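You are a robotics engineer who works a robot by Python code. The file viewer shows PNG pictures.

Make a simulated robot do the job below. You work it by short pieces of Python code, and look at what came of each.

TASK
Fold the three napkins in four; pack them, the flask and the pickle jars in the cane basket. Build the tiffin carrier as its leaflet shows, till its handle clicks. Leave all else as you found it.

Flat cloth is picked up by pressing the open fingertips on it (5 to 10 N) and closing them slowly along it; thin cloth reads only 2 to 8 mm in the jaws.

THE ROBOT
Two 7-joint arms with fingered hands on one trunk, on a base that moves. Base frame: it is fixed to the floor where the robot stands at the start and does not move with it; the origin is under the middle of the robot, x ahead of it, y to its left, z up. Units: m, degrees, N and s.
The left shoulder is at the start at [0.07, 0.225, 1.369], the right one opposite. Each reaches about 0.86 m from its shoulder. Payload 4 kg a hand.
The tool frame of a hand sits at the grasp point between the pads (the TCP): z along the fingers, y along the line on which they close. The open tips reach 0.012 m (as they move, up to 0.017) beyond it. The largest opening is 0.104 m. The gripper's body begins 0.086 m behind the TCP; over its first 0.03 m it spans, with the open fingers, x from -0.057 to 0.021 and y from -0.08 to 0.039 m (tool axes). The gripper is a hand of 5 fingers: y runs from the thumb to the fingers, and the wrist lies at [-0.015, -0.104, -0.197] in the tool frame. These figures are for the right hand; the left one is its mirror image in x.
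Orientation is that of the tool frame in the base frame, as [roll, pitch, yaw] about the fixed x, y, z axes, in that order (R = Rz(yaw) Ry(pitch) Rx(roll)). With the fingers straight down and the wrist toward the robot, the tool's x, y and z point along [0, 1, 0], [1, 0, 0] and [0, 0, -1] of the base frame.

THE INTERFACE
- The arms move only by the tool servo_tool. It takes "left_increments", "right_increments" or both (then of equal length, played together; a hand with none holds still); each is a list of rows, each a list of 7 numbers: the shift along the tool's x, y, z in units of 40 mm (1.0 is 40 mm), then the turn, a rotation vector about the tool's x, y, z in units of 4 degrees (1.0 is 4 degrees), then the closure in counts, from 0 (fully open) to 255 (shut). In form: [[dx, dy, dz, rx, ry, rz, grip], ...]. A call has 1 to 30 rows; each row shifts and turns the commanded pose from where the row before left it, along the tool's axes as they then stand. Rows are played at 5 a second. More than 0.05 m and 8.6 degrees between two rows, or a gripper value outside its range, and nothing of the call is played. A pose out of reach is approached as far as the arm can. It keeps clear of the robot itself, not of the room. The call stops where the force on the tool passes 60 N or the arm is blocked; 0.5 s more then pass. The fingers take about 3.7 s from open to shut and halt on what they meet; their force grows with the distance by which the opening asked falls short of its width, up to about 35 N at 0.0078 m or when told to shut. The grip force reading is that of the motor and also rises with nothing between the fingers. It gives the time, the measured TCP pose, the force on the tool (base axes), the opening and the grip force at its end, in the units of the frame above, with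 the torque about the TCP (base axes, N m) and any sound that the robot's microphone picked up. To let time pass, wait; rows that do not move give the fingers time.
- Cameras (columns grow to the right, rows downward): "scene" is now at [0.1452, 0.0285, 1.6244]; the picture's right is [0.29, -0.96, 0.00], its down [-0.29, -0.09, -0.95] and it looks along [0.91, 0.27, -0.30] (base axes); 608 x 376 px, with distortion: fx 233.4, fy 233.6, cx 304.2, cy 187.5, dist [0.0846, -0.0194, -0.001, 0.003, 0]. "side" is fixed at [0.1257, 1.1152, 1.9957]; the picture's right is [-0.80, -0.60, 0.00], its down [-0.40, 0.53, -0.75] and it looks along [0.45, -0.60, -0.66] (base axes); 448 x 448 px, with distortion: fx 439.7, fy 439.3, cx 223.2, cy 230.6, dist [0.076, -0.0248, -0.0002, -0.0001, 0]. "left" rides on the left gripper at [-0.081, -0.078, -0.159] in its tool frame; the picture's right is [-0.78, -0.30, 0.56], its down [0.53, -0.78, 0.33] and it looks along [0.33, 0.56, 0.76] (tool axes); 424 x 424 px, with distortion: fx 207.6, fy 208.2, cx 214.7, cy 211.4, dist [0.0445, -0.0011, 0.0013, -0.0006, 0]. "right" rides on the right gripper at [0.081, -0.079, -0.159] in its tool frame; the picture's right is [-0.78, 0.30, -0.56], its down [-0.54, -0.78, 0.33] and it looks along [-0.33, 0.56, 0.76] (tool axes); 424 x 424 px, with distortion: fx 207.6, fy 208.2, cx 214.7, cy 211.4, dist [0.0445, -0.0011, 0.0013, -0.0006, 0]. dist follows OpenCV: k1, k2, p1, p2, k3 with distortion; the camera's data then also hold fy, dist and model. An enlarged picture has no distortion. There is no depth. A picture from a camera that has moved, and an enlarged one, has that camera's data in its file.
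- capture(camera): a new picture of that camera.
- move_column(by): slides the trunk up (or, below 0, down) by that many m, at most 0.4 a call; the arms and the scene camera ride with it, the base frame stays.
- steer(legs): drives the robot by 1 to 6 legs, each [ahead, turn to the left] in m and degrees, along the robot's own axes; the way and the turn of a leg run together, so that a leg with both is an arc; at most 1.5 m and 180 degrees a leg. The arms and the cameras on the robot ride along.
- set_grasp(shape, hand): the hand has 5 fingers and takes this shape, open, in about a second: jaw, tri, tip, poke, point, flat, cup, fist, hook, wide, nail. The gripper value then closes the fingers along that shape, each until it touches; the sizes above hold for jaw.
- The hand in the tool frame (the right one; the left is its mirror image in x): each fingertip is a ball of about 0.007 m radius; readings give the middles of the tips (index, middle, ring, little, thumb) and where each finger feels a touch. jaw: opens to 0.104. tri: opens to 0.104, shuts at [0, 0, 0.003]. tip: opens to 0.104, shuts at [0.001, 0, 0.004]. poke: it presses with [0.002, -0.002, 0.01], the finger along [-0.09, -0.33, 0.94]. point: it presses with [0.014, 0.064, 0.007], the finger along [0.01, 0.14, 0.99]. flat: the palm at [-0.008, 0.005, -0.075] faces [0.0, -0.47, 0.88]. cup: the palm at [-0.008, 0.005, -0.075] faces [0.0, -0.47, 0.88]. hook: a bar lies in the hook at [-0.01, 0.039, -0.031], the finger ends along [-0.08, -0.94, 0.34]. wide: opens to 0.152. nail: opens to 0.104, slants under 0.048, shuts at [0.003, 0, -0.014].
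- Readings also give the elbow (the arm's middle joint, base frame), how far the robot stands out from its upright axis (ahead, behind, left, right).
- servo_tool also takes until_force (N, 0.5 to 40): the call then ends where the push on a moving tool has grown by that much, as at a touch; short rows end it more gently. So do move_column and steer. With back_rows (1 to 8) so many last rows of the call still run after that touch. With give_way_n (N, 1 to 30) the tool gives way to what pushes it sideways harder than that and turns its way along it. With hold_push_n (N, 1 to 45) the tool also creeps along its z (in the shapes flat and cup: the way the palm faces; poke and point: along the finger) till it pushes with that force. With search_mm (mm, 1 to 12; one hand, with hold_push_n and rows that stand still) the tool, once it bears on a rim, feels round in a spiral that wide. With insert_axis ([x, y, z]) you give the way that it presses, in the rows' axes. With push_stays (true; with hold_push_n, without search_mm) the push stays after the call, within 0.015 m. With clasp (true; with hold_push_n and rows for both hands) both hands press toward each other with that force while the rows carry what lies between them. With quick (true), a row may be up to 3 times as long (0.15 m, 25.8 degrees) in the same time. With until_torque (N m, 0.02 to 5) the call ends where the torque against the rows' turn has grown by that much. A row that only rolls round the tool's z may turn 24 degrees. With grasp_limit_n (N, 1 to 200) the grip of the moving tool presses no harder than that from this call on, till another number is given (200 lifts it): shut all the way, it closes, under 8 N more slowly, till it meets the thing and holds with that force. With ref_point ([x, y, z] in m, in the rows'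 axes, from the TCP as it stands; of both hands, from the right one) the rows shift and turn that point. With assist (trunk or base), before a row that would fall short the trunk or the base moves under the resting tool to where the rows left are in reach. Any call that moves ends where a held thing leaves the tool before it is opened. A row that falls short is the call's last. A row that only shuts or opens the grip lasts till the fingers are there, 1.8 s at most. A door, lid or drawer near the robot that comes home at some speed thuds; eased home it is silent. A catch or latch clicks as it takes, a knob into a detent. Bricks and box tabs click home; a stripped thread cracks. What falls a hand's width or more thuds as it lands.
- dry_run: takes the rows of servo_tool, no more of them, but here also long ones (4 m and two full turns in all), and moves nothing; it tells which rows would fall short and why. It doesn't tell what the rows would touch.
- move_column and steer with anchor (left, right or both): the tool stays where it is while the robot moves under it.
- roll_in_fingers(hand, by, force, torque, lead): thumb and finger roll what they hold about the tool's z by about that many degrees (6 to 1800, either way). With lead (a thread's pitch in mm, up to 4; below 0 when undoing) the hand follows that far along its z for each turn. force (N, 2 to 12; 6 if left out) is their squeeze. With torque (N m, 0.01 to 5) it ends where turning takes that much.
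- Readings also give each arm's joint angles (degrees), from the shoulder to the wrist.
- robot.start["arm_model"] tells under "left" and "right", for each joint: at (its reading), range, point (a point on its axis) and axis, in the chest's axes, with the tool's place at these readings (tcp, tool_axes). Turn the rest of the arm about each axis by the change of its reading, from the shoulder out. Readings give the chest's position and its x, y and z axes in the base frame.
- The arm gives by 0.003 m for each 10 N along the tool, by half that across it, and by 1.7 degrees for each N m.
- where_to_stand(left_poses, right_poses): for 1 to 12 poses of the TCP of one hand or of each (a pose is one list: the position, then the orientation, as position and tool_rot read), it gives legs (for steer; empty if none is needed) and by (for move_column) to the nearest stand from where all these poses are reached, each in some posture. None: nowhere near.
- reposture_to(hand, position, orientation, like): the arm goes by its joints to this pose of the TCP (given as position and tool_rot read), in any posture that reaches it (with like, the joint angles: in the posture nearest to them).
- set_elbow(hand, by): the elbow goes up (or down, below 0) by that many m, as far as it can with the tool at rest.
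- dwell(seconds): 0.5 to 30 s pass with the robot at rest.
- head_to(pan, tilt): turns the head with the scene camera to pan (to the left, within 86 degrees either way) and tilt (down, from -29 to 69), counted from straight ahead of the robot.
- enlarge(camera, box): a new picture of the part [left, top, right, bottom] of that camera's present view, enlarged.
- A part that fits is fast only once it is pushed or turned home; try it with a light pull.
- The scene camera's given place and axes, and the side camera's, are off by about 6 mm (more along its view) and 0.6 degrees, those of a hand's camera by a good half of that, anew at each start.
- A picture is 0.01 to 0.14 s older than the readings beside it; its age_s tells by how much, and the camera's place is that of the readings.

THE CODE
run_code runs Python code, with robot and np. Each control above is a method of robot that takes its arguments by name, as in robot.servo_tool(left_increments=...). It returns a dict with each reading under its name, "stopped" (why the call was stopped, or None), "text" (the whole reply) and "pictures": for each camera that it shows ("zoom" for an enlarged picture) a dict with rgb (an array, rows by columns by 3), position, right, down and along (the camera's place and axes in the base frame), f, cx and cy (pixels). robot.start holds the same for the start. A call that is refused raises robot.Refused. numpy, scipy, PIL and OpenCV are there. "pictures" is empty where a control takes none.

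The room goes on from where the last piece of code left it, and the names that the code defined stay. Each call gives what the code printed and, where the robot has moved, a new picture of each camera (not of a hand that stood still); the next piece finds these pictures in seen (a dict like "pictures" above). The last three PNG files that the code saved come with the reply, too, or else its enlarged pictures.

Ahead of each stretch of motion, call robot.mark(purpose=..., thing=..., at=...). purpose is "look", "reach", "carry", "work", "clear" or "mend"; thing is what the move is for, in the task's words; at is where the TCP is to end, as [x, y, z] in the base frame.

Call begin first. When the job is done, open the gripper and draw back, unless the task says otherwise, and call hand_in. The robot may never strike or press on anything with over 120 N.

Request:
begin()

```text
The code runs in /workdir/runs/start0.
clock: 0.0
left_position: [0.4335, 0.4232, 1.3761]
left_tool_rot: [180.0, 0.0, 90.0]
left_force: [0.0, 0.0, 0.0]
left_moment: [0.0, 0.0, 0.0]
left_opening: 0.1036
left_finger_force: 0.1
left_shape: jaw
left_fingertips: [[-0.0065, 0.0579, 0.0027], [0.0108, 0.0592, 0.0032], [0.028, 0.0605, -0.0001], [0.0433, 0.0575, -0.0192], [0.0, -0.0585, 0.0022]]
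left_joint angles: [10.0, 98.5, 22.9, 111.7, 95.5, -83.2, 25.1]
left_elbow: [0.078, 0.55, 1.428]
right_position: [0.373, -0.0217, 1.3482]
right_tool_rot: [180.0, 0.0, 90.0]
right_force: [0.0, 0.0, 0.0]
right_moment: [0.0, 0.0, 0.0]
right_opening: 0.1037
right_finger_force: 0.1
right_shape: jaw
right_fingertips: [[0.0064, 0.0576, 0.0028], [-0.0106, 0.0582, 0.0037], [-0.0277, 0.0592, -0.0001], [-0.0433, 0.0577, -0.0188], [0.0001, -0.0587, 0.0023]]
right_joint angles: [124.5, 24.3, -83.3, 126.4, -88.5, 95.9, -78.0]
right_elbow: [0.323, -0.343, 1.546]
trunk travel left (down, up): [-0.864, 0.076]
robot x, y, heading: [0.0012, 0.0012, -0.1]
stands out: [0.51, 0.27, 0.62, 0.4]
chest position: [0.0003, 0.0002, 1.3691]
chest axes: [[1.0, 0.0, -0.0002], [0.0, 1.0, -0.0002], [0.0002, 0.0002, 1.0]]
head pan, tilt: [16.6, 17.3]
at 0 s; pictures: scene, right, left, side
```

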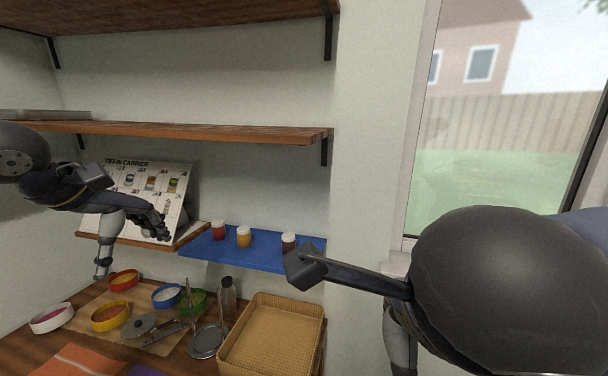

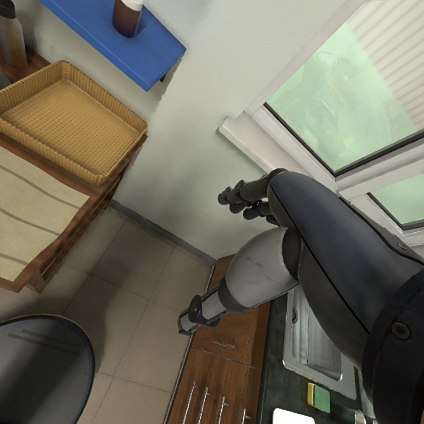

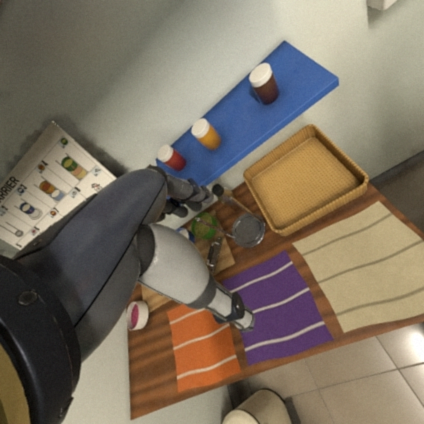

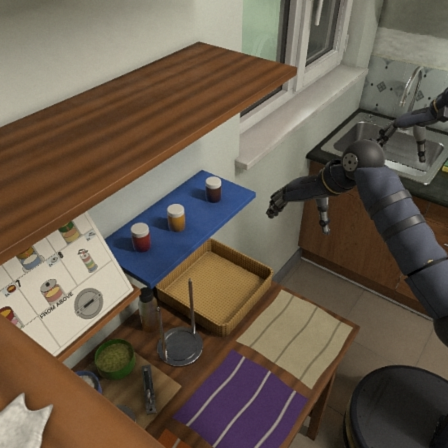

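```python
import json
print(robot.start.keys())
print(robot.start['arm_model'])
for k,v in robot.start['pictures'].items():
    print(k,{a:b for a,b in v.items() if a!='rgb'})
r=robot.enlarge(camera='scene',box=[70,150,210,255])
r=robot.enlarge(camera='side',box=[0,200,150,360])
r=robot.enlarge(camera='scene',box=[20,255,250,376])
```

```text
dict_keys(['stopped', 'text', 'clock', 'left_position', 'left_tool_rot', 'left_force', 'left_moment', 'left_opening', 'left_finger_force', 'left_shape', 'left_fingertips', 'left_joint angles', 'left_elbow', 'right_position', 'right_tool_rot', 'right_force', 'right_moment', 'right_opening', 'right_finger_force', 'right_shape', 'right_fingertips', 'right_joint angles', 'right_elbow', 'trunk travel left (down, up)', 'robot x, y, heading', 'stands out', 'chest position', 'chest axes', 'head pan, tilt', 'pictures', 'arm_model'])
{'left': {'at': [10.05, 98.53, 22.91, 111.74, 95.51, -83.24, 25.05], 'range': [[-66.0, 170.0], [-23.0, 147.0], [-147.0, 147.0], [2.0, 144.0], [-164.0, 164.0], [-115.0, 115.0], [-172.0, 172.0]], 'point': [[0.0697, 0.1548, 0.0001], [0.0697, 0.2248, 0.0001], [0.0671, 0.3227, 0.0146], [0.0779, 0.55, 0.0592], [0.162, 0.5262, 0.1103], [0.3284, 0.4377, 0.2046], [0.3615, 0.4377, 0.1607]], 'axis': [[0.0, -1.0, -0.0002], [0.9846, 0.0, 0.1747], [0.0259, -0.9889, -0.1462], [0.5425, 0.1367, -0.8289], [-0.7895, 0.42, -0.4474], [-0.3377, -0.9061, -0.2547], [-0.6018, -0.0002, 0.7987]], 'slides': [False, False, False, False, False, False, False], 'tcp': [0.4329, 0.4227, 0.0073], 'tool_axes': [[-0.0005, 1.0, -0.0002], [1.0, 0.0005, 0.0], [0.0, -0.0002, -1.0]]}, 'right': {'at': [124.55, 24.33, -83.3, 126.36, -88.48, 95.87, -78.02], 'range': [[-66.0, 170.0], [-23.0, 147.0], [-147.0, 147.0], [2.0, 144.0], [-164.0, 164.0], [-115.0, 115.0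], [-172.0, 172.0]], 'point': [[0.0697, -0.1552, 0.0001], [0.0697, -0.2252, 0.0], [0.144, -0.266, 0.0512], [0.3227, -0.3431, 0.1772], [0.3155, -0.2425, 0.1852], [0.2677, -0.0374, 0.1764], [0.3009, -0.0373, 0.1325]], 'axis': [[0.0, -1.0, -0.0002], [0.5673, 0.0001, -0.8235], [0.7504, -0.4121, 0.5169], [-0.6031, -0.1065, 0.7906], [-0.2268, 0.973, -0.0419], [-0.7805, -0.2073, -0.5898], [0.6027, 0.001, -0.7979]], 'slides': [False, False, False, False, False, False, False], 'tcp': [0.3724, -0.0221, -0.0207], 'tool_axes': [[-0.0004, 1.0, 0.001], [1.0, 0.0004, 0.0012], [0.0012, 0.001, -1.0]]}}
scene {'position': array([0.1452, 0.0285, 1.6244]), 'right': array([ 2.854e-01, -9.584e-01,  1.000e-04]), 'down': array([-0.2859, -0.0852, -0.9545]), 'along': array([ 0.9148,  0.2723, -0.2983]), 'f': 233.4, 'cx': 304.2, 'cy': 187.5, 'fy': 233.6, 'dist': array([ 0.0846, -0.0194, -0.001 ,  0.003 ,  0.    ]), 'model': 'radial', 'age_s': 0.026}
right {'position': array([0.2945, 0.0592, 1.5076]), 'right': array([ 0.297 , -0.7759,  0.5565]), 'down': array([-0.776 , -0.5358, -0.3329]), 'along': array([ 0.5565, -0.333 , -0.7613]), 'f': 207.6, 'cx': 214.7, 'cy': 211.4, 'fy': 208.2, 'dist': array([ 0.0445, -0.0011,  0.0013, -0.0006,  0.    ]), 'model': 'radial', 'age_s': 0.039}
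left {'position': array([0.3544, 0.3423, 1.5351]), 'right': array([-0.2954, -0.7769, -0.556 ]), 'down': array([-0.7779,  0.5335, -0.3321]), 'along': array([ 0.5546,  0.3344, -0.762 ]), 'f': 207.6, 'cx': 214.7, 'cy': 211.4, 'fy': 208.2, 'dist': array([ 0.0445, -0.0011,  0.0013, -0.0006,  0.    ]), 'model': 'radial', 'age_s': 0.045}
side {'position': array([0.1257, 1.1152, 1.9957]), 'right': array([-0.801 , -0.5986,  0.    ]), 'down': array([-0.3955,  0.5293, -0.7506]), 'along': array([ 0.4493, -0.6013, -0.6608]), 'f': 439.7, 'cx': 223.2, 'cy': 230.6, 'fy': 439.3, 'dist': array([ 0.076 , -0.0248, -0.0002, -0.0001,  0.    ]), 'model': 'radial', 'age_s': 0.053}
at 0 s; pictures: 002_zoom.png, 003_zoom.png, 004_zoom.png
```

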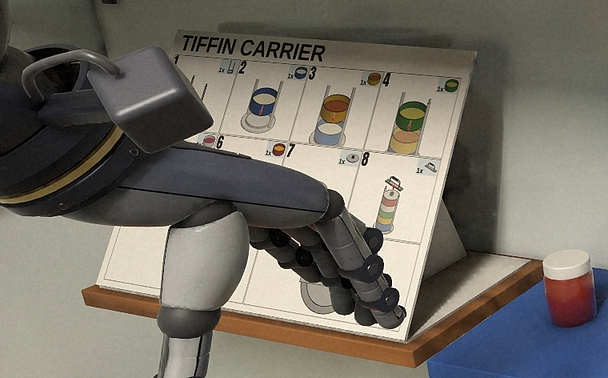

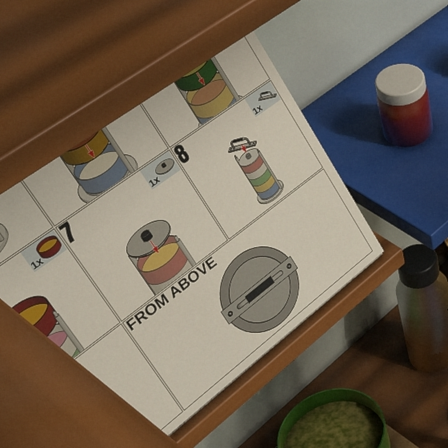

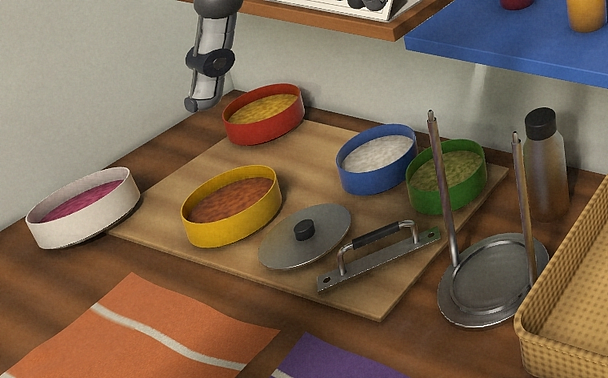

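```python
import cv2, pickle
from PIL import Image
from scipy.spatial.transform import Rotation as Rot
np.set_printoptions(precision=4,suppress=True,linewidth=160)
def ray(p,u,v):
    f=p['f']; fy=p.get('fy',f)
    K=np.array([[f,0,p['cx']],[0,fy,p['cy']],[0,0,1.]])
    d=p.get('dist',None)
    if d is None: d=np.zeros(5)
    xy=cv2.undistortPoints(np.array([[[u,v]]],float),K,np.array(d,float))[0,0]
    w=np.array(p['right'])*xy[0]+np.array(p['down'])*xy[1]+np.array(p['along'])
    return np.array(p['position'],float),w/np.linalg.norm(w)
def onz(p,u,v,z):
    o,w=ray(p,u,v); return o+w*(z-o[2])/w[2]
def proj(p,X):
    X=np.atleast_2d(np.array(X,float))-np.array(p['position'])
    c=np.stack([X@np.array(p['right']),X@np.array(p['down']),X@np.array(p['along'])],1)
    f=p['f']; fy=p.get('fy',f)
    K=np.array([[f,0,p['cx']],[0,fy,p['cy']],[0,0,1.]])
    d=p.get('dist',None)
    if d is None: d=np.zeros(5)
    uv,_=cv2.projectPoints(c,np.zeros(3),np.zeros(3),K,np.array(d,float))
    return uv[:,0,:]
def tri(*obs):
    A=np.zeros((3,3));b=np.zeros(3);rs=[]
    for p,u,v in obs:
        o,w=ray(p,u,v);M=np.eye(3)-np.outer(w,w);A+=M;b+=M@o;rs.append((o,M))
    X=np.linalg.solve(A,b)
    return X,[round(float(np.linalg.norm(M@(X-o))),4) for o,M in rs]
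def zoom(cam,box):
    r=robot.enlarge(camera=cam,box=list(box)); return r['pictures']['zoom']
def save(p,name,s=1):
    im=Image.fromarray(np.array(p['rgb'] if isinstance(p,dict) else p).astype(np.uint8))
    if s!=1: im=im.resize((int(im.width*s),int(im.height*s)),Image.BICUBIC)
    im.save(name)
P0=robot.start['pictures']
z1=zoom('side',[80,160,290,370])
z2=zoom('side',[160,270,370,448])
z3=zoom('left',[120,110,424,424])
print({a:b for a,b in z1.items() if a!='rgb'})
```

```text
{'position': array([0.1257, 1.1152, 1.9957]), 'right': array([-0.801 , -0.5986,  0.    ]), 'down': array([-0.3955,  0.5293, -0.7506]), 'along': array([ 0.4493, -0.6013, -0.6608]), 'f': 942.6, 'cx': 304.7, 'cy': 151.0, 'age_s': 0.053}
at 0 s; pictures: 005_zoom.png, 006_zoom.png, 007_zoom.png
```

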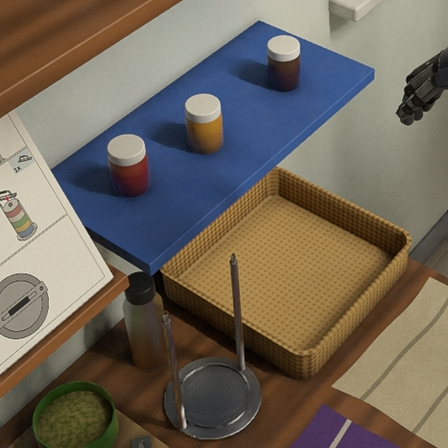

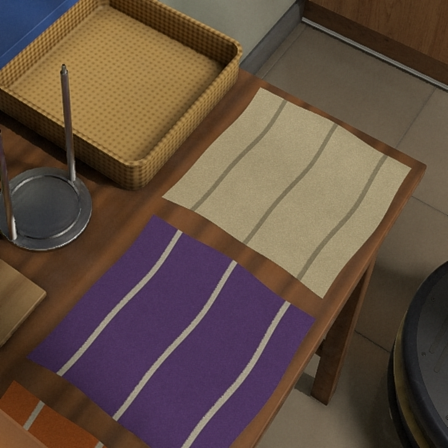

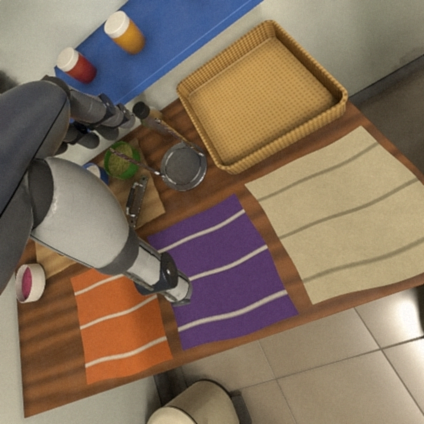

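```python
print('cream FL',tri((z2,162,197),(z3,245,185)))
print('cream FR',tri((z2,261,88),(z3,361,126)))
print('cream NL',tri((z2,324,298),(z3,313,305)))
print('purple FR',tri((z2,154,213),(z3,237,195)))
print('purple NR',tri((z2,314,318),(z3,299,314)))
print('jar red top',tri((z1,127,148),(z3,67,59),(P0['scene'],218,223)))
print('jar yel top',tri((z1,203,107),(z3,115,24),(P0['scene'],243.5,229)))
print('jar brn top',tri((z1,284,47),(P0['left'],260,74),(P0['scene'],288.5,236)))
print('flask top',tri((z1,139,284),(z3,141,110),(P0['scene'],227,279)))
print('shelf corner NR',tri((z1,375,69),(P0['left'],338,79),(P0['right'],186,49)))
```

```text
cream FL (array([0.5862, 0.4332, 0.8058]), [0.0005, 0.0005])
cream FR (array([0.5796, 0.1619, 0.8057]), [0.0014, 0.0014])
cream NL (array([0.3165, 0.4354, 0.8089]), [0.0015, 0.0015])
purple FR (array([0.5768, 0.4626, 0.8052]), [0.0023, 0.0023])
purple NR (array([0.312 , 0.468 , 0.8081]), [0.0002, 0.0002])
jar red top (array([0.8137, 0.5523, 1.2412]), [0.0018, 0.0068, 0.0062])
jar yel top (array([0.7927, 0.4369, 1.2428]), [0.0022, 0.006, 0.0046])
jar brn top (array([0.7895, 0.2702, 1.2433]), [0.003, 0.0058, 0.0038])
flask top (array([0.8328, 0.5539, 0.9794]), [0.0029, 0.0092, 0.0072])
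shelf corner NR (array([0.7131, 0.1591, 1.2168]), [0.0359, 0.0334, 0.0682])
at 0 s; pictures: none, as the robot has not moved
```

```python
robot.mark(purpose='look',thing='table, napkins and free floor',at=[0.4335,0.4232,1.3761])
r=robot.head_to(pan=62,tilt=45)
print(r['text'])
```

```text
clock: 1.5
left_position: [0.4337, 0.4235, 1.3758]
left_tool_rot: [180.0, 0.0, 90.0]
left_force: [-0.3, 0.0, 0.2]
left_moment: [-0.03, -0.02, 0.04]
left_opening: 0.1036
left_finger_force: 0.0
left_shape: jaw
left_fingertips: [[-0.0065, 0.0579, 0.0027], [0.0108, 0.0592, 0.0032], [0.028, 0.0605, -0.0001], [0.0433, 0.0575, -0.0192], [0.0, -0.0585, 0.0022]]
left_joint angles: [10.0, 98.6, 22.9, 111.7, 95.5, -83.2, 25.0]
left_elbow: [0.078, 0.55, 1.428]
right_position: [0.373, -0.0215, 1.3482]
right_tool_rot: [180.0, 0.0, 90.0]
right_force: [-0.1, 0.0, 0.0]
right_moment: [-0.02, -0.02, 0.01]
right_opening: 0.1037
right_finger_force: 0.1
right_shape: jaw
right_fingertips: [[0.0064, 0.0576, 0.0028], [-0.0106, 0.0582, 0.0037], [-0.0277, 0.0592, -0.0001], [-0.0433, 0.0577, -0.0188], [0.0001, -0.0587, 0.0023]]
right_joint angles: [124.5, 24.3, -83.3, 126.3, -88.5, 95.9, -78.0]
right_elbow: [0.323, -0.343, 1.546]
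trunk travel left (down, up): [-0.864, 0.076]
robot x, y, heading: [0.0012, 0.0012, -0.1]
stands out: [0.51, 0.27, 0.62, 0.4]
chest position: [0.0002, 0.0002, 1.3691]
chest axes: [[1.0, 0.0, -0.0001], [0.0, 1.0, -0.0002], [0.0001, 0.0002, 1.0]]
head pan, tilt: [62.0, 44.9]
at 2 s; pictures: scene, side
```

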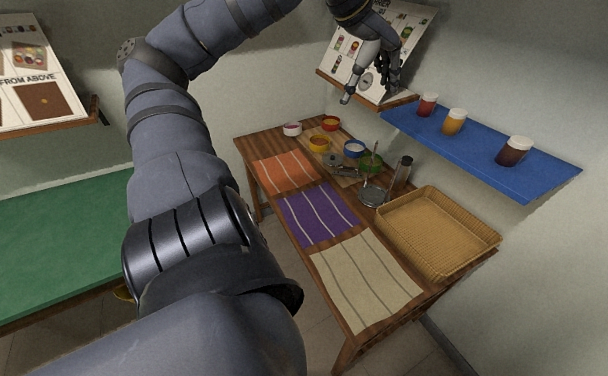

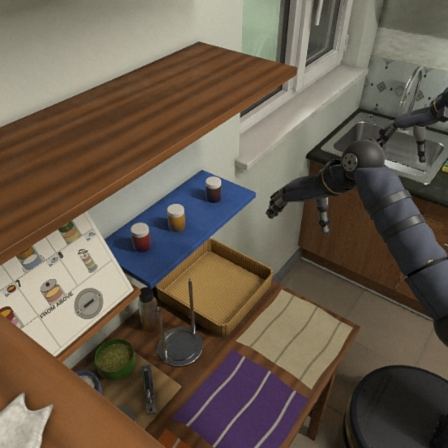

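```python
S1=seen['scene']
print({a:b for a,b in S1.items() if a!='rgb'})
for uv in [(0,205),(132,163),(0,330),(115,280)]:
    print(uv,onz(S1,*uv,0.805), onz(S1,*uv,0.75))
for uv in [(233,139),(353,345),(500,250),(330,113)]:
    print('table',uv,onz(S1,*uv,0.805))
za=zoom('scene',[270,100,430,215])
zb=zoom('scene',[0,0,150,140])
zc=zoom('scene',[300,0,460,115])
```

```text
{'position': array([0.0904, 0.0758, 1.5791]), 'right': array([ 0.8827, -0.4699,  0.    ]), 'down': array([-0.3319, -0.6235, -0.7079]), 'along': array([ 0.3326,  0.6249, -0.7063]), 'f': 233.4, 'cx': 304.2, 'cy': 187.5, 'fy': 233.6, 'dist': array([ 0.0846, -0.0194, -0.001 ,  0.003 ,  0.    ]), 'model': 'radial', 'age_s': 0.029}
(0, 205) [-0.6917  1.2545  0.805 ] [-0.7473  1.3383  0.75  ]
(132, 163) [-0.2323  1.3238  0.805 ] [-0.2552  1.4124  0.75  ]
(0, 330) [-0.5558  0.6638  0.805 ] [-0.6017  0.7056  0.75  ]
(115, 280) [-0.2897  0.6743  0.805 ] [-0.3167  0.7168  0.75  ]
table (233, 139) [0.275  1.3115 0.805 ]
table (353, 345) [0.2849 0.1581 0.805 ]
table (500, 250) [0.9192 0.157  0.805 ]
table (330, 113) [0.9457 1.3106 0.805 ]
at 2 s; pictures: 010_zoom.png, 011_zoom.png, 012_zoom.png
```

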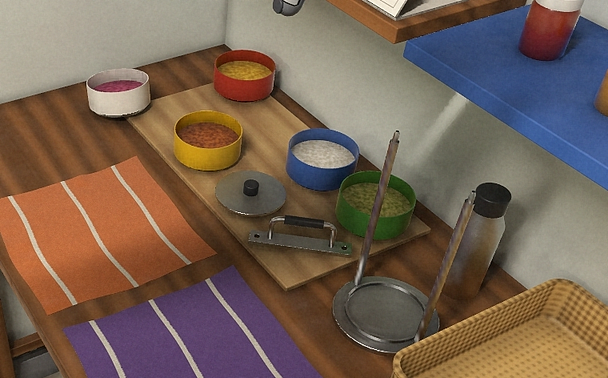

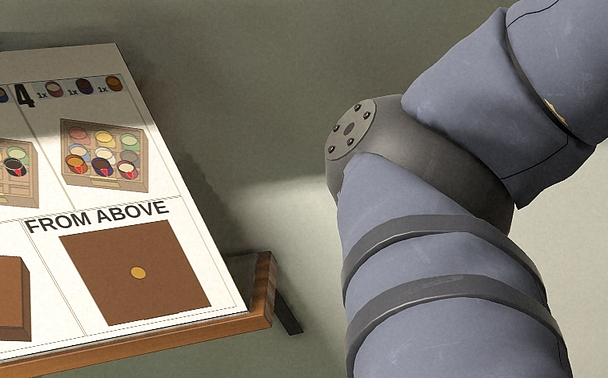

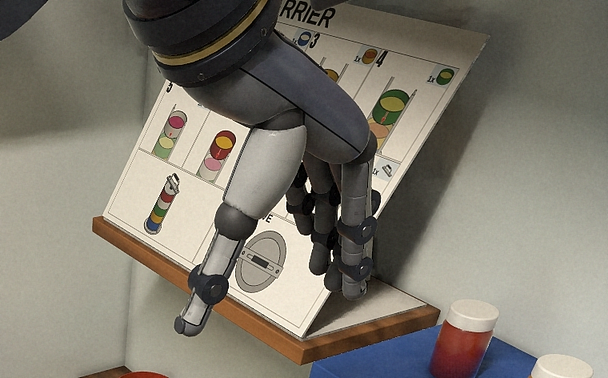

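```python
zd=zoom('left',[130,300,424,424])
ze=zoom('scene',[60,200,360,376])
zf=zoom('right',[0,180,244,424])
L0=P0['left']
for uv in [(222,420),(255,390),(290,410),(300,424)]:
    print(uv,[onz(L0,*uv,z) for z in (0,0.2,0.3,0.4)])
print('table corners in left', onz(L0,131,418,0.805), onz(L0,424,318,0.805))
for uv in [(346,420),(385,368),(448,375)]:
    print(uv,[onz(P0['side'],*uv,z) for z in (0.2,0.3,0.4)])
```

```text
(222, 420) [array([ 0.0722,  1.4867, -0.    ]), array([0.1089, 1.3376, 0.2   ]), array([0.1273, 1.263 , 0.3   ]), array([0.1457, 1.1885, 0.4   ])]
(255, 390) [array([0.1582, 1.1898, 0.    ]), array([0.1838, 1.0794, 0.2   ]), array([0.1965, 1.0242, 0.3   ]), array([0.2093, 0.969 , 0.4   ])]
(290, 410) [array([0.0392, 1.0142, 0.    ]), array([0.0803, 0.9267, 0.2   ]), array([0.1008, 0.8829, 0.3   ]), array([0.1213, 0.8392, 0.4   ])]
(300, 424) [array([-0.0192,  0.9882,  0.    ]), array([0.0295, 0.904 , 0.2   ]), array([0.0538, 0.862 , 0.3   ]), array([0.0782, 0.8199, 0.4   ])]
table corners in left [0.2973 1.305  0.805 ] [0.3006 0.2659 0.805 ]
(346, 420) [array([0.2391, 0.1222, 0.2   ]), array([0.2328, 0.1775, 0.3   ]), array([0.2265, 0.2328, 0.4   ])]
(385, 368) [array([ 0.2008, -0.2038,  0.2   ]), array([ 0.1966, -0.1303,  0.3   ]), array([ 0.1924, -0.0569,  0.4   ])]
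(448, 375) [array([-0.0294, -0.3388,  0.2   ]), array([-0.0207, -0.2579,  0.3   ]), array([-0.0121, -0.1769,  0.4   ])]
at 2 s; pictures: 013_zoom.png, 014_zoom.png, 015_zoom.png
```

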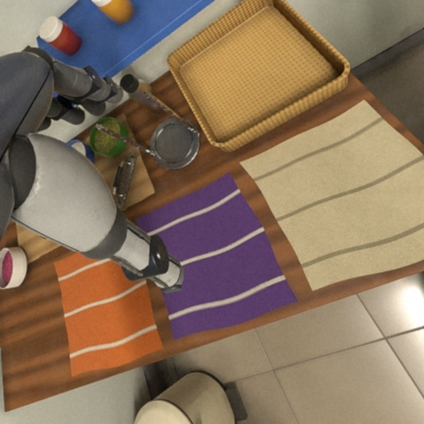

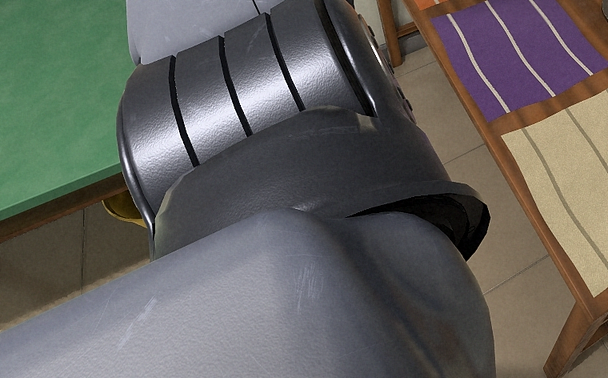

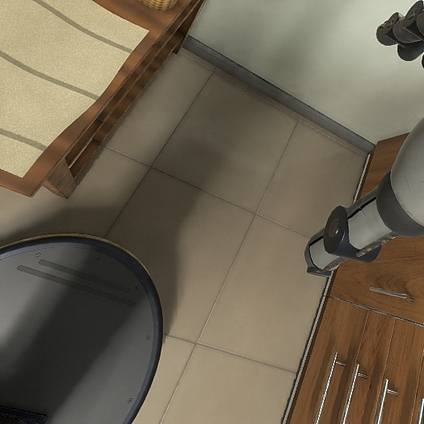

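```python
robot.mark(purpose='look',thing='free room to the left for the drive',at=[0.4335,0.4232,1.3761])
r=robot.head_to(pan=86,tilt=30)
S2=r['pictures'].get('scene')
print(r['pictures'].keys())
```

```text
dict_keys([])
at 3 s; pictures: scene, side
```

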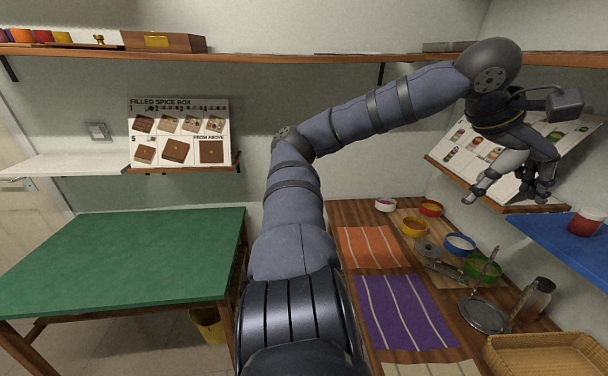

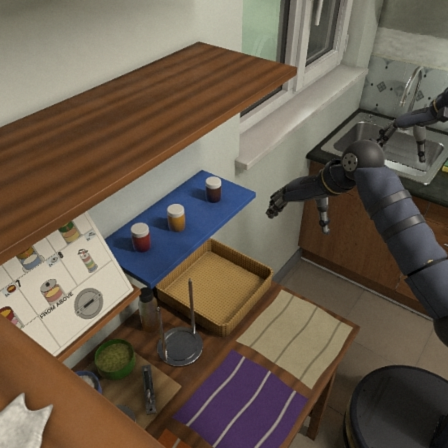

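```python
S2=seen['scene']
print({a:b for a,b in S2.items() if a!='rgb'})
for uv in [(224,295),(245,208),(75,214),(0,315)]:
    print('green',uv,onz(S2,*uv,0.805), onz(S2,*uv,0.75))
for uv in [(326,200),(425,197)]:
    print('table',uv,onz(S2,*uv,0.805))
zg=zoom('scene',[420,105,608,225])
zh=zoom('scene',[150,200,330,376])
zi=zoom('scene',[330,180,608,376])
```

```text
{'position': array([0.0571, 0.0955, 1.6029]), 'right': array([ 0.9974, -0.0714, -0.0002]), 'down': array([-0.0358, -0.4978, -0.8666]), 'along': array([ 0.0618,  0.8644, -0.499 ]), 'f': 233.4, 'cx': 304.2, 'cy': 187.5, 'fy': 233.6, 'dist': array([ 0.0846, -0.0194, -0.001 ,  0.003 ,  0.    ]), 'model': 'radial', 'age_s': 0.048}
green (224, 295) [-0.2036  0.6913  0.805 ] [-0.2216  0.7324  0.75  ]
green (245, 208) [-0.2115  1.2601  0.805 ] [-0.23    1.3404  0.75  ]
green (75, 214) [-1.1192  1.276   0.805 ] [-1.2003  1.3574  0.75  ]
green (0, 315) [-0.9336  0.6896  0.805 ] [-1.0019  0.7306  0.75  ]
table (326, 200) [0.2808 1.3116 0.805 ]
table (425, 197) [0.9003 1.304  0.805 ]
at 3 s; pictures: 018_zoom.png, 019_zoom.png, 020_zoom.png
```

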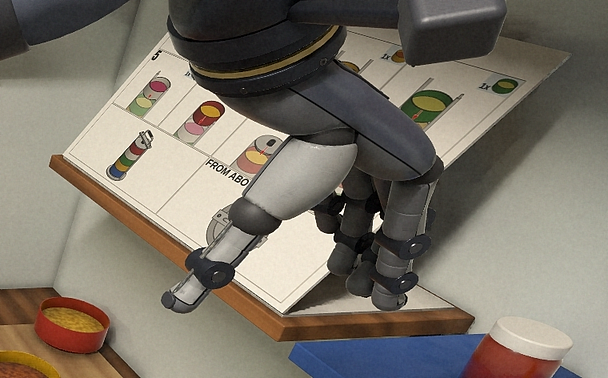

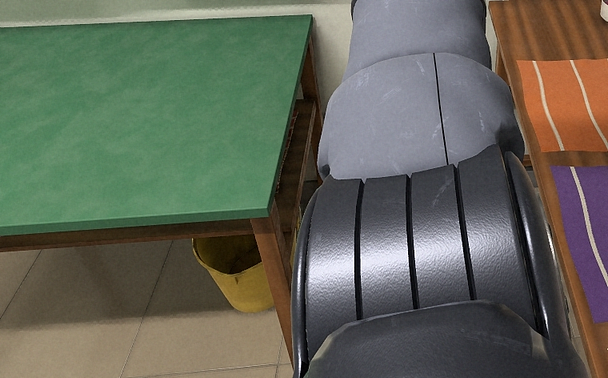

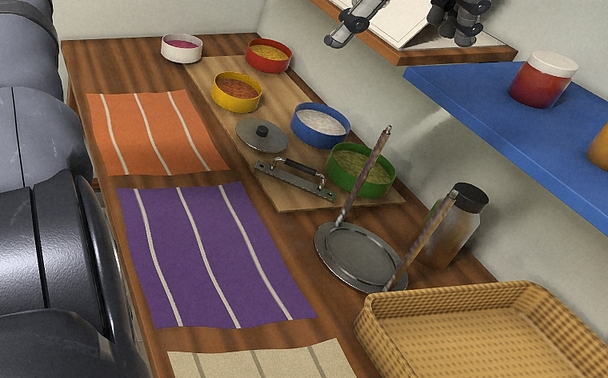

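```python
SD=P0['side'];S0=P0['scene']
print('rod L top',tri((z1,166,312),(za,397,131),(zi,389,126)))
print('rod R top',tri((z1,233,255),(za,473,192),(zi,456,190)))
print('frame base',tri((z1,213,397),(za,386,312),(zi,362,256),(z3,184,166)))
print('flask top',tri((z1,139,284),(za,493,193),(zi,472,193),(z3,141,110)))
print('green tin',tri((z1,75,413),(za,376,192),(zi,361,160)))
print('blue shelf NL',tri((z1,152,266),(za,405,43),(zi,404,68)))
print('blue shelf NR',tri((z1,375,69),(L0,338,79),(S1,528,200)))
print('leaflet shelf NR',tri((z1,128,275),(zg,283,322),(zc,301,346)))
print('upper shelf NR',tri((SD,297,67),(S0,320,132)))
for n,uv in dict(white=(118,78),red=(245,62),yellow=(208,127),blue=(323,147),green=(376,192)).items():
    print(n,onz(za,*uv,0.85))
print('lid',onz(za,251,185,0.835),'handle',onz(za,253,238,0.818),onz(za,343,246,0.818))
for uv in [(20,410),(48,418),(0,250),(160,320),(130,424)]:
    print('base',uv,onz(zf,*uv,0.3))
# second leaflet shelf, upper shelf on left wall
for uv in [(237,169),(240,153),(125,172)]:
    print('shelf2',uv,onz(S2,*uv,1.15))
for uv in [(383,62),(381,85),(238,172)]:
    o,w=ray(S2,*uv); print('wall',uv,o+w*(1.33-o[1])/w[1])
for uv in [(250,55),(400,55)]:
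    o,w=ray(S2,*uv); print('upper shelf front',uv,o+w*(1.08-o[1])/w[1])
```

```text
rod L top (array([0.7031, 0.6233, 1.0678]), [0.009, 0.003, 0.0063])
rod R top (array([0.7016, 0.4977, 1.065 ]), [0.0072, 0.0031, 0.0045])
frame base (array([0.7056, 0.5583, 0.8148]), [0.0041, 0.0077, 0.0054, 0.0097])
flask top (array([0.8317, 0.5551, 0.9733]), [0.0053, 0.007, 0.006, 0.0097])
green tin (array([0.8028, 0.7225, 0.8744]), [0.0109, 0.004, 0.0069])
blue shelf NL (array([0.6971, 0.6395, 1.1727]), [0.008, 0.002, 0.0061])
blue shelf NR (array([0.7049, 0.1653, 1.176 ]), [0.0036, 0.0046, 0.0073])
leaflet shelf NR (array([0.7072, 0.668 , 1.1781]), [0.0066, 0.004, 0.0029])
upper shelf NR (array([0.6283, 0.1407, 1.5836]), [0.006, 0.006])
white [0.6233 1.23   0.85  ]
red [0.8593 1.1703 0.85  ]
yellow [0.6868 1.0155 0.85  ]
blue [0.8222 0.8778 0.85  ]
green [0.822  0.7442 0.85  ]
lid [0.6758 0.8638 0.835 ] handle [0.6219 0.7725 0.818 ] [0.7288 0.6955 0.818 ]
base (20, 410) [-0.0475 -0.0246  0.3   ]
base (48, 418) [-0.0507 -0.0801  0.3   ]
base (0, 250) [0.1833 0.1889 0.3   ]
base (160, 320) [ 0.1517 -0.1917  0.3   ]
base (130, 424) [-0.0345 -0.2403  0.3   ]
shelf2 (237, 169) [-0.1754  1.067   1.15  ]
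shelf2 (240, 153) [-0.1935  1.2609  1.15  ]
shelf2 (125, 172) [-0.6329  1.0638  1.15  ]
wall (383, 62) [0.5123 1.33   1.5487]
wall (381, 85) [0.5211 1.33   1.4525]
wall (238, 172) [-0.2355  1.33    1.0083]
upper shelf front (250, 55) [-0.0664  1.08    1.5852]
upper shelf front (400, 55) [0.4787 1.08   1.5799]
at 3 s; pictures: none, as the robot has not moved
```

```python
from scipy.optimize import least_squares
AM=robot.start['arm_model']
def fk(hand,q):
    m=AM[hand];T=np.eye(4);pts=[]
    for i in range(7):
        a=np.array(m['axis'][i]);a=a/np.linalg.norm(a);p=np.array(m['point'][i])
        pts.append(T[:3,:3]@p+T[:3,3])
        Rm=Rot.from_rotvec(a*np.radians(q[i]-m['at'][i])).as_matrix()
        Ti=np.eye(4);Ti[:3,:3]=Rm;Ti[:3,3]=p-Rm@p;T=T@Ti
    return T[:3,:3]@np.array(m['tcp'])+T[:3,3],T[:3,:3]@np.array(m['tool_axes']).T,np.array(pts)
def RPY(r,p,y): return Rot.from_euler('xyz',[r,p,y],degrees=True).as_matrix()
def rpy(R): return Rot.from_matrix(R).as_euler('xyz',degrees=True)
def Rz(a): return Rot.from_euler('z',a,degrees=True).as_matrix()
def Ry(a): return Rot.from_euler('y',a,degrees=True).as_matrix()
def Rx(a): return Rot.from_euler('x',a,degrees=True).as_matrix()
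RD=RPY(180,0,90)
def ori(yaw=0,tilt=0,roll=0):
    # yaw: about vertical; tilt>0: fingers swing forward (away from wrist side); roll about heading
    return Rz(yaw)@Rx(roll)@Ry(-tilt)@RD
def ik(hand,p,R,stand,q0,elz=None,w=0.002):
    # stand=(x,y,heading,chest z)
    C=np.array([stand[0],stand[1],stand[3]]);Rc=Rz(stand[2])
    pc=Rc.T@(np.array(p)-C);Rr=Rc.T@R
    lo,hi=np.array(AM[hand]['range']).T
    q0=np.clip(np.array(q0,float),lo+1.1,hi-1.1)
    def f(q):
        a,b,pts=fk(hand,q)
        e=[*(a-pc),*(0.2*Rot.from_matrix(b@Rr.T).as_rotvec()),*(w*np.radians(q-q0))]
        if elz is not None: e.append(0.02*(pts[3][2]+C[2]-elz))
        return e
    s=least_squares(f,q0,bounds=(lo+1,hi-1),x_scale=30)
    a,b,pts=fk(hand,s.x)
    return s.x,np.linalg.norm(a-pc),np.degrees(np.linalg.norm(Rot.from_matrix(b@Rr.T).as_rotvec())),(Rc@pts.T).T+C
for h in ('left','right'):
    q=AM[h]['at'];a,b,pts=fk(h,q)
    print(h,np.linalg.norm(pts[3]-pts[1]),np.linalg.norm(pts[5]-pts[3]),np.linalg.norm(a-pts[5]))
    print(fk(h,[0,0,0,2,0,0,0]))
qL=[10,45,0,90,90,-45,0];qR=[10,45,0,90,-90,45,0]
for cz in (1.37,1.27,1.17):
  for h,q0,s in (('left',AM['left']['at'],1),('right',[10,98,-23,111,-95,83,-25],-1),('right',AM['right']['at'],-1)):
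    for p in ([0.36,0.15*s,1.03],[0.55,0.12*s,0.81],[0.34,0.12*s,0.81]):
        q,e,er,pts=ik(h,p,RD,(0,0,0,cz),q0)
        print(cz,h,p,q.round(0),round(e,4),round(er,1),pts[3].round(2))
```

```text
left 0.3306283260702265 0.31064883711354857 0.22376894333217914
(array([ 0.0532,  0.2099, -0.862 ]), array([[-0.0001,  0.8193, -0.5733],
       [ 1.    ,  0.    , -0.0001],
       [-0.    , -0.5733, -0.8193]]), array([[ 0.0697,  0.1548,  0.0001],
       [ 0.0697,  0.2248,  0.0001],
       [ 0.0697,  0.2248, -0.0989],
       [ 0.0898,  0.2249, -0.3299],
       [ 0.0733,  0.2249, -0.4298],
       [ 0.0807,  0.2249, -0.6404],
       [ 0.0827,  0.2249, -0.6954]]))
right 0.33061949428308063 0.31060928833504 0.22370648180148917
(array([ 0.053 , -0.2099, -0.8618]), array([[ 0.    ,  0.8193, -0.5734],
       [ 1.    ,  0.0001,  0.0002],
       [ 0.0002, -0.5734, -0.8193]]), array([[ 0.0697, -0.1552,  0.0001],
       [ 0.0696, -0.2252,  0.0001],
       [ 0.0697, -0.2252, -0.0989],
       [ 0.0897, -0.2252, -0.3299],
       [ 0.0732, -0.2251, -0.4297],
       [ 0.0806, -0.225 , -0.6404],
       [ 0.0825, -0.225 , -0.6954]]))
1.37 left [0.36, 0.15, 1.03] [  6.  37. -40. 143.   3. -97.  53.] 0.0001 0.0 [0.11 0.41 1.1 ]
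1.37 left [0.55, 0.12, 0.81] [ 17.  13. -38.  76.  -2. -52.  41.] 0.0 0.0 [0.18 0.29 1.07]
1.37 left [0.34, 0.12, 0.81] [-15.  22. -38. 108. -21. -57.  52.] 0.0 0.0 [0.01 0.34 1.07]
1.37 right [0.36, -0.15, 1.03] [  61.   52.  -99.  143. -163.   89.  -85.] 0.0002 0.1 [ 0.26 -0.47  1.26]
1.37 right [0.55, -0.12, 0.81] [  60.   24. -114.   76. -163.   46.  -80.] 0.0001 0.1 [ 0.33 -0.34  1.21]
1.37 right [0.34, -0.12, 0.81] [  70.   12. -146.  107. -163.   73.  -41.] 0.0093 7.3 [ 0.37 -0.29  1.24]
1.37 right [0.36, -0.15, 1.03] [  85.   46. -125.  143. -160.   83.  -67.] 0.0 0.0 [ 0.31 -0.45  1.34]
1.37 right [0.55, -0.12, 0.81] [  63.   23. -119.   76. -162.   45.  -76.] 0.0 0.0 [ 0.34 -0.34  1.22]
1.37 right [0.34, -0.12, 0.81] [  70.   12. -146.  107. -163.   73.  -41.] 0.0093 7.3 [ 0.37 -0.29  1.24]
1.27 left [0.36, 0.15, 1.03] [-58. 143.  47. 143.  55. -67. 113.] 0.0222 6.2 [0.31 0.41 1.4 ]
1.27 left [0.55, 0.12, 0.81] [ 22.  20. -41.  94.   5. -69.  43.] 0.0 0.0 [0.2  0.33 0.98]
1.27 left [0.34, 0.12, 0.81] [ -9.  29. -43. 127. -15. -76.  52.] 0.0 0.0 [0.04 0.37 0.98]
1.27 right [0.36, -0.15, 1.03] [ -55.  146.   44.  143. -125.   64.  -64.] 0.0221 6.1 [ 0.31 -0.4   1.42]
1.27 right [0.55, -0.12, 0.81] [  46.   33.  -78.   94. -162.   64. -109.] 0.0 0.0 [ 0.28 -0.39  1.07]
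1.27 right [0.34, -0.12, 0.81] [  83.   17. -146.  126. -163.   80.  -39.] 0.0045 3.1 [ 0.38 -0.31  1.21]
1.27 right [0.36, -0.15, 1.03] [  94.   48. -103.  143. -128.   88.  -82.] 0.0221 6.1 [ 0.31 -0.46  1.28]
1.27 right [0.55, -0.12, 0.81] [  75.   30. -118.   94. -154.   54.  -80.] 0.0 0.0 [ 0.35 -0.37  1.18]
1.27 right [0.34, -0.12, 0.81] [  83.   17. -146.  126. -163.   80.  -39.] 0.0045 3.1 [ 0.38 -0.31  1.21]
1.17 left [0.36, 0.15, 1.03] [-30. 143.  46. 143.  84. -58.  99.] 0.0171 5.5 [0.22 0.41 1.4 ]
1.17 left [0.55, 0.12, 0.81] [ 31.  24. -42. 106.  13. -84.  45.] 0.0 0.0 [0.24 0.35 0.91]
1.17 left [0.34, 0.12, 0.81] [  3.  32. -47. 142.  -6. -97.  53.] 0.0001 0.0 [0.1  0.39 0.88]
1.17 right [0.36, -0.15, 1.03] [  77.   44.  -58.  143. -111.  114.  -94.] 0.0171 5.5 [ 0.32 -0.44  1.13]
1.17 right [0.55, -0.12, 0.81] [  53.   37.  -73.  106. -153.   76. -112.] 0.0 0.0 [ 0.29 -0.41  1.01]
1.17 right [0.34, -0.12, 0.81] [  76.   39. -121.  141. -163.   91.  -65.] 0.0002 0.1 [ 0.33 -0.42  1.1 ]
1.17 right [0.36, -0.15, 1.03] [ 107.   50.  -89.  143. -104.   93.  -88.] 0.0171 5.5 [ 0.29 -0.46  1.24]
1.17 right [0.55, -0.12, 0.81] [  86.   35. -115.  106. -143.   61.  -86.] 0.0 0.0 [ 0.35 -0.4   1.14]
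1.17 right [0.34, -0.12, 0.81] [  83.   35. -128.  142. -161.   89.  -59.] 0.0 0.0 [ 0.34 -0.4   1.12]
at 3 s; pictures: none, as the robot has not moved
```

```python
QN={'left':[10,30,-40,110,0,-70,50],'right':[10,30,40,110,0,-70,-50]}
for h,s in (('left',1),('right',-1)):
    q,e,er,pts=ik(h,[0.42,0.16*s,1.0],ori(-15*s),(0,0,0,1.37),QN[h])
    print(h,q.round(0),e,er,pts[3].round(2))
    q0=np.array(AM[h]['at'])
    for t in np.linspace(0,1,9):
        a,b,pts=fk(h,q0+(q-q0)*t); print('  ',(a+[0,0,1.37]).round(2),(pts[3]+[0,0,1.37]).round(2),(pts[5]+[0,0,1.37]).round(2))
for cz in (1.32,1.25):
  st=(0.03,0.57,0,cz)
  for name,yc,yw in (('cream',0.30,-15),('purple',0.60,0),('orange',0.90,15)):
    for x in (0.34,0.555):
        for h,s in (('left',1),('right',-1)):
            q,e,er,pts=ik(h,[x,yc+0.11*s,0.815],ori(yw-15*s),st,QN[h])
            print(cz,name,h,x,q.round(0),round(e,4),round(er,1),pts[3].round(2))
```

```text
left [ 12.  43. -38. 130.  19. -77.  39.] 9.218870210527978e-06 0.0035449321528590975 [0.14 0.44 1.13]
   [0.43 0.42 1.38] [0.08 0.55 1.43] [0.33 0.44 1.57]
   [0.44 0.44 1.31] [0.09 0.55 1.39] [0.35 0.44 1.51]
   [0.45 0.43 1.24] [0.09 0.55 1.35] [0.36 0.44 1.45]
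   [0.45 0.42 1.18] [0.1  0.55 1.3 ] [0.37 0.42 1.38]
   [0.45 0.39 1.12] [0.11 0.54 1.26] [0.38 0.39 1.33]
   [0.45 0.34 1.07] [0.12 0.52 1.23] [0.37 0.35 1.28]
   [0.44 0.29 1.03] [0.12 0.5  1.19] [0.36 0.3  1.24]
   [0.43 0.23 1.01] [0.13 0.47 1.16] [0.35 0.25 1.21]
   [0.42 0.16 1.  ] [0.14 0.44 1.13] [0.32 0.2  1.2 ]
right [ -6. -17.   4. 130.  -1. -88. -26.] 1.8043881434267476e-05 0.004876757751751492 [ 0.06 -0.13  1.05]
   [ 0.37 -0.02  1.35] [ 0.32 -0.34  1.55] [ 0.27 -0.04  1.55]
   [0.25 0.09 1.34] [ 0.37 -0.32  1.48] [ 0.27 -0.03  1.53]
   [0.15 0.14 1.43] [ 0.39 -0.29  1.39] [ 0.28 -0.03  1.51]
   [0.16 0.12 1.58] [ 0.39 -0.26  1.3 ] [ 0.3  -0.04  1.49]
   [0.29 0.04 1.67] [ 0.36 -0.23  1.21] [ 0.32 -0.06  1.47]
   [ 0.46 -0.06  1.61] [ 0.31 -0.21  1.14] [ 0.35 -0.09  1.43]
   [ 0.58 -0.13  1.43] [ 0.23 -0.18  1.09] [ 0.37 -0.13  1.36]
   [ 0.56 -0.17  1.19] [ 0.15 -0.16  1.06] [ 0.36 -0.16  1.28]
   [ 0.42 -0.16  1.  ] [ 0.06 -0.13  1.05] [ 0.32 -0.2   1.2 ]
1.32 cream left 0.34 [  8.  -2. -70.  93. -18. -69.  44.] 0.0 0.0 [0.15 0.77 0.99]
1.32 cream right 0.34 [-19. -10.  43. 115.  32. -68. -47.] 0.0 0.0 [0.01 0.39 1.  ]
1.32 cream left 0.555 [ 32. -11. -56.  58.   4. -52.  29.] 0.0 0.0 [0.28 0.72 1.05]
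1.32 cream right 0.555 [ 13.  -2.  34.  86.  12. -65. -38.] 0.0 0.0 [0.19 0.35 1.  ]
1.32 purple left 0.34 [-10.  42. -49. 123. -10. -58.  51.] 0.0 0.0 [0.07 1.   1.07]
1.32 purple right 0.34 [-36. -22.  -7. 120.  -6. -50. -27.] 0.0 0.0 [-0.06  0.47  1.06]
1.32 purple left 0.555 [ 20.  29. -46.  92.  16. -54.  31.] 0.0 0.0 [0.21 0.94 1.05]
1.32 purple right 0.555 [  5. -22.   5.  89.  -8. -58. -24.] 0.0 0.0 [0.15 0.47 1.02]
1.32 orange left 0.34 [-21.  85. -42. 108. -27. -24. 111.] 0.0001 0.0 [0.1  1.12 1.27]
1.32 orange right 0.34 [-10. -22. -50.  81. -35. -57.  24.] 0.0001 0.0 [0.06 0.48 1.02]
1.32 orange left 0.555 [ 14.  54. -33.  79.  47. -34.  16.] 0.0 0.0 [0.16 1.06 1.13]
1.32 orange right 0.555 [ 37. -22. -58.  41.   2. -46.  34.] 0.0003 0.1 [0.29 0.48 1.09]
1.25 cream left 0.34 [ 11.  -3. -71. 103. -15. -82.  41.] 0.0 0.0 [0.17 0.76 0.93]
1.25 cream right 0.34 [-17.  -9.  45. 127.  31. -81. -41.] 0.0 0.0 [0.02 0.38 0.93]
1.25 cream left 0.555 [ 34.  -9. -55.  71.   6. -64.  28.] 0.0 0.0 [0.29 0.73 0.99]
1.25 cream right 0.555 [ 15.  -2.  33.  96.  11. -77. -34.] 0.0 0.0 [0.2  0.34 0.94]
1.25 purple left 0.34 [ -7.  45. -47. 135.  -5. -69.  49.] 0.0 0.0 [0.08 1.02 1.01]
1.25 purple right 0.34 [-36. -19. -14. 132. -11. -63. -20.] 0.0 0.0 [-0.07  0.46  0.99]
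1.25 purple left 0.555 [ 22.  31. -42. 102.  20. -65.  31.] 0.0 0.0 [0.22 0.95 0.99]
1.25 purple right 0.555 [  7. -22.   1. 100. -10. -70. -21.] 0.0 0.0 [0.15 0.47 0.95]
1.25 orange left 0.34 [-52.  48.  25. 119.  44. -39.  10.] 0.0001 0.0 [-0.06  1.04  1.1 ]
1.25 orange right 0.34 [ -8. -22. -55.  92. -33. -70.  22.] 0.0 0.0 [0.07 0.48 0.95]
1.25 orange left 0.555 [ 11.  59. -24.  90.  48. -44.  18.] 0.0 0.0 [0.15 1.07 1.08]
1.25 orange right 0.555 [ 34. -22. -49.  57.  -3. -60.  25.] 0.0001 0.0 [0.28 0.48 1.01]
at 3 s; pictures: none, as the robot has not moved
```

```python
import itertools
ql=np.array([12,43,-38,130,19,-77,39.])
a,b,pts=fk('left',ql);Mi=np.diag([1,-1,1.])
for sg in itertools.product([1,-1],repeat=7):
    a2,b2,p2=fk('right',ql*np.array(sg))
    if np.linalg.norm(Mi@a-a2)<0.005 and np.linalg.norm(Mi@pts[3]-p2[3])<0.005: print(sg); SG=np.array(sg)
QN={'left':ql,'right':ql*SG}
h='right'
q,e,er,pts=ik(h,[0.42,-0.16,1.0],ori(15),(0,0,0,1.37),QN[h]);print(q)
q0=np.array(AM[h]['at'])
for t in np.linspace(0,1,9):
    a,b,pts=fk(h,q0+(q-q0)*t); print('  ',(a+[0,0,1.37]).round(2),(pts[3]+[0,0,1.37]).round(2),(pts[5]+[0,0,1.37]).round(2))
for cz in (1.30,):
  st=(0.03,0.57,0,cz)
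  for name,yc,yw in (('cream',0.30,-15),('purple',0.60,0),('orange',0.90,15)):
    for x in (0.34,0.555):
        for h,s in (('left',1),('right',-1)):
            q,e,er,pts=ik(h,[x,yc+0.11*s,0.815],ori(yw-15*s),st,QN[h])
            print(cz,name,h,x,q.round(0),round(e,4),round(er,1),pts[3].round(2))
```

```text
(1, 1, 1, 1, 1, 1, 1)
[ 11.8128  42.7102 -38.2032 129.918   19.1677 -76.632   39.0011]
   [ 0.37 -0.02  1.35] [ 0.32 -0.34  1.55] [ 0.27 -0.04  1.55]
   [0.29 0.06 1.32] [ 0.35 -0.36  1.48] [ 0.3  -0.05  1.52]
   [0.24 0.11 1.38] [ 0.37 -0.37  1.41] [ 0.33 -0.07  1.49]
   [0.27 0.12 1.45] [ 0.36 -0.38  1.34] [ 0.35 -0.09  1.44]
   [0.37 0.1  1.49] [ 0.34 -0.39  1.27] [ 0.36 -0.11  1.4 ]
   [0.48 0.04 1.43] [ 0.3  -0.41  1.22] [ 0.37 -0.13  1.35]
   [ 0.55 -0.03  1.3 ] [ 0.25 -0.42  1.17] [ 0.36 -0.15  1.3 ]
   [ 0.53 -0.1   1.14] [ 0.2  -0.43  1.14] [ 0.35 -0.18  1.24]
   [ 0.42 -0.16  1.  ] [ 0.14 -0.44  1.13] [ 0.32 -0.2   1.2 ]
1.3 cream left 0.34 [ 10.  -1. -72.  96. -16. -73.  45.] 0.0 0.0 [0.16 0.77 0.98]
1.3 cream right 0.34 [-45.  51.   5. 119.  18. -35.  35.] 0.0 0.0 [-0.03  0.09  1.14]
1.3 cream left 0.555 [ 33. -10. -58.  62.   5. -56.  30.] 0.0 0.0 [0.29 0.72 1.04]
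1.3 cream right 0.555 [ 12.  51. -30.  89.  35. -43.  27.] 0.0 0.0 [0.16 0.1  1.09]
1.3 purple left 0.34 [-11.  42. -46. 126.  -8. -60.  49.] 0.0 0.0 [0.07 1.   1.05]
1.3 purple right 0.34 [ -6.  32. -53. 124. -14. -68.  49.] 0.0 0.0 [0.08 0.18 1.01]
1.3 purple left 0.555 [ 20.  29. -44.  95.  17. -57.  31.] 0.0 0.0 [0.21 0.94 1.03]
1.3 purple right 0.555 [ 22.  21. -47.  93.  11. -61.  34.] 0.0 0.0 [0.23 0.24 1.02]
1.3 orange left 0.34 [ -9.  89. -55. 112. -28. -25. 115.] 0.0001 0.1 [0.11 1.12 1.28]
1.3 orange right 0.34 [ 13. -11. -74.  84. -17. -72.  48.] 0.0 0.0 [0.18 0.43 0.99]
1.3 orange left 0.555 [ 12.  55. -28.  82.  47. -38.  15.] 0.0 0.0 [0.16 1.06 1.11]
1.3 orange right 0.555 [ 37. -21. -58.  46.   2. -51.  33.] 0.0001 0.0 [0.29 0.48 1.07]
at 3 s; pictures: none, as the robot has not moved
```

```python
print('leg',onz(z2,313,396,0),onz(z2,328,404,0),onz(zf,45,186,0),onz(zf,70,198,0))
print('green leg',[onz(zh,*uv,z) for uv,z in (((250,222),0.72),((272,220),0.72))])
ST={}
def upd(r):
    ST.update({k:v for k,v in r.items() if k not in('pictures','text')}); return r
def show(r,hands=('left','right')):
    upd(r)
    print('t',r['clock'],'stopped:',r['stopped'],'| base',r.get('robot x, y, heading'),'chest z',r['chest position'][2])
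    for h in hands:
        print(' ',h,r[h+'_position'],r[h+'_tool_rot'],'F',r[h+'_force'],'M',r[h+'_moment'],'open',r[h+'_opening'],'gf',r[h+'_finger_force'],'q',r[h+'_joint angles'],'el',r[h+'_elbow'])
    known={'stopped','text','clock','pictures','trunk travel left (down, up)','robot x, y, heading','stands out','chest position','chest axes','head pan, tilt'}
    for k,v in r.items():
        if k in known: continue
        if any(k==h+'_'+s for h in('left','right') for s in('position','tool_rot','force','moment','opening','finger_force','shape','fingertips','joint angles','elbow')): continue
        print('  *',k,v)
    return r
robot.mark(purpose='reach',thing='napkins (hands in front for the drive)',at=[0.42,-0.17,1.0])
r=show(robot.reposture_to(hand='right',position=[0.42,-0.17,1.0],orientation=list(rpy(ori(15))),like=list(map(float,ql))))
robot.mark(purpose='reach',thing='napkins (hands in front for the drive)',at=[0.42,0.17,1.0])
r=show(robot.reposture_to(hand='left',position=[0.42,0.17,1.0],orientation=list(rpy(ori(-15))),like=list(map(float,ql))))
print(r['stands out'])
```

```text
leg [0.3566 0.1827 0.    ] [0.3235 0.1786 0.    ] [0.3294 0.234  0.    ] [0.3245 0.1596 0.    ]
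green leg [array([-0.2567,  0.7281,  0.72  ]), array([-0.217 ,  0.7294,  0.72  ])]
t 7.5 stopped: None | base [0.0012, 0.0012, -0.1] chest z 1.3696
  left [0.4334, 0.4234, 1.376] [180.0, 0.0, 90.0] F [-0.4, 0.7, -0.4] M [-0.12, 0.01, -0.17] open 0.1036 gf 0.0 q [10.0, 98.5, 22.9, 111.7, 95.4, -83.2, 25.0] el [0.078, 0.55, 1.428]
  right [0.4199, -0.1704, 1.0001] [-179.9, -0.1, 105.1] F [0.7, 1.5, -1.7] M [-0.08, -0.06, -0.05] open 0.1037 gf 0.0 q [11.1, 44.8, -37.0, 130.1, 20.9, -75.1, 38.7] el [0.132, -0.449, 1.135]
t 9.9 stopped: None | base [0.0012, 0.0012, -0.1] chest z 1.3688
  left [0.4199, 0.1698, 1.0005] [179.9, -0.3, 75.0] F [0.8, 0.5, -0.6] M [-0.13, 0.18, -0.18] open 0.1037 gf 0.0 q [11.1, 44.4, -37.0, 130.4, 20.1, -75.7, 38.8] el [0.132, 0.447, 1.132]
  right [0.4203, -0.1701, 1.0002] [-179.9, -0.1, 105.2] F [-0.8, 1.8, -1.5] M [0.0, -0.19, -0.11] open 0.1037 gf 0.1 q [10.7, 44.2, -36.2, 130.2, 20.9, -75.5, 37.9] el [0.131, -0.447, 1.131]
[0.5, 0.27, 0.52, 0.52]
at 10 s; pictures: scene, right, left, side
```

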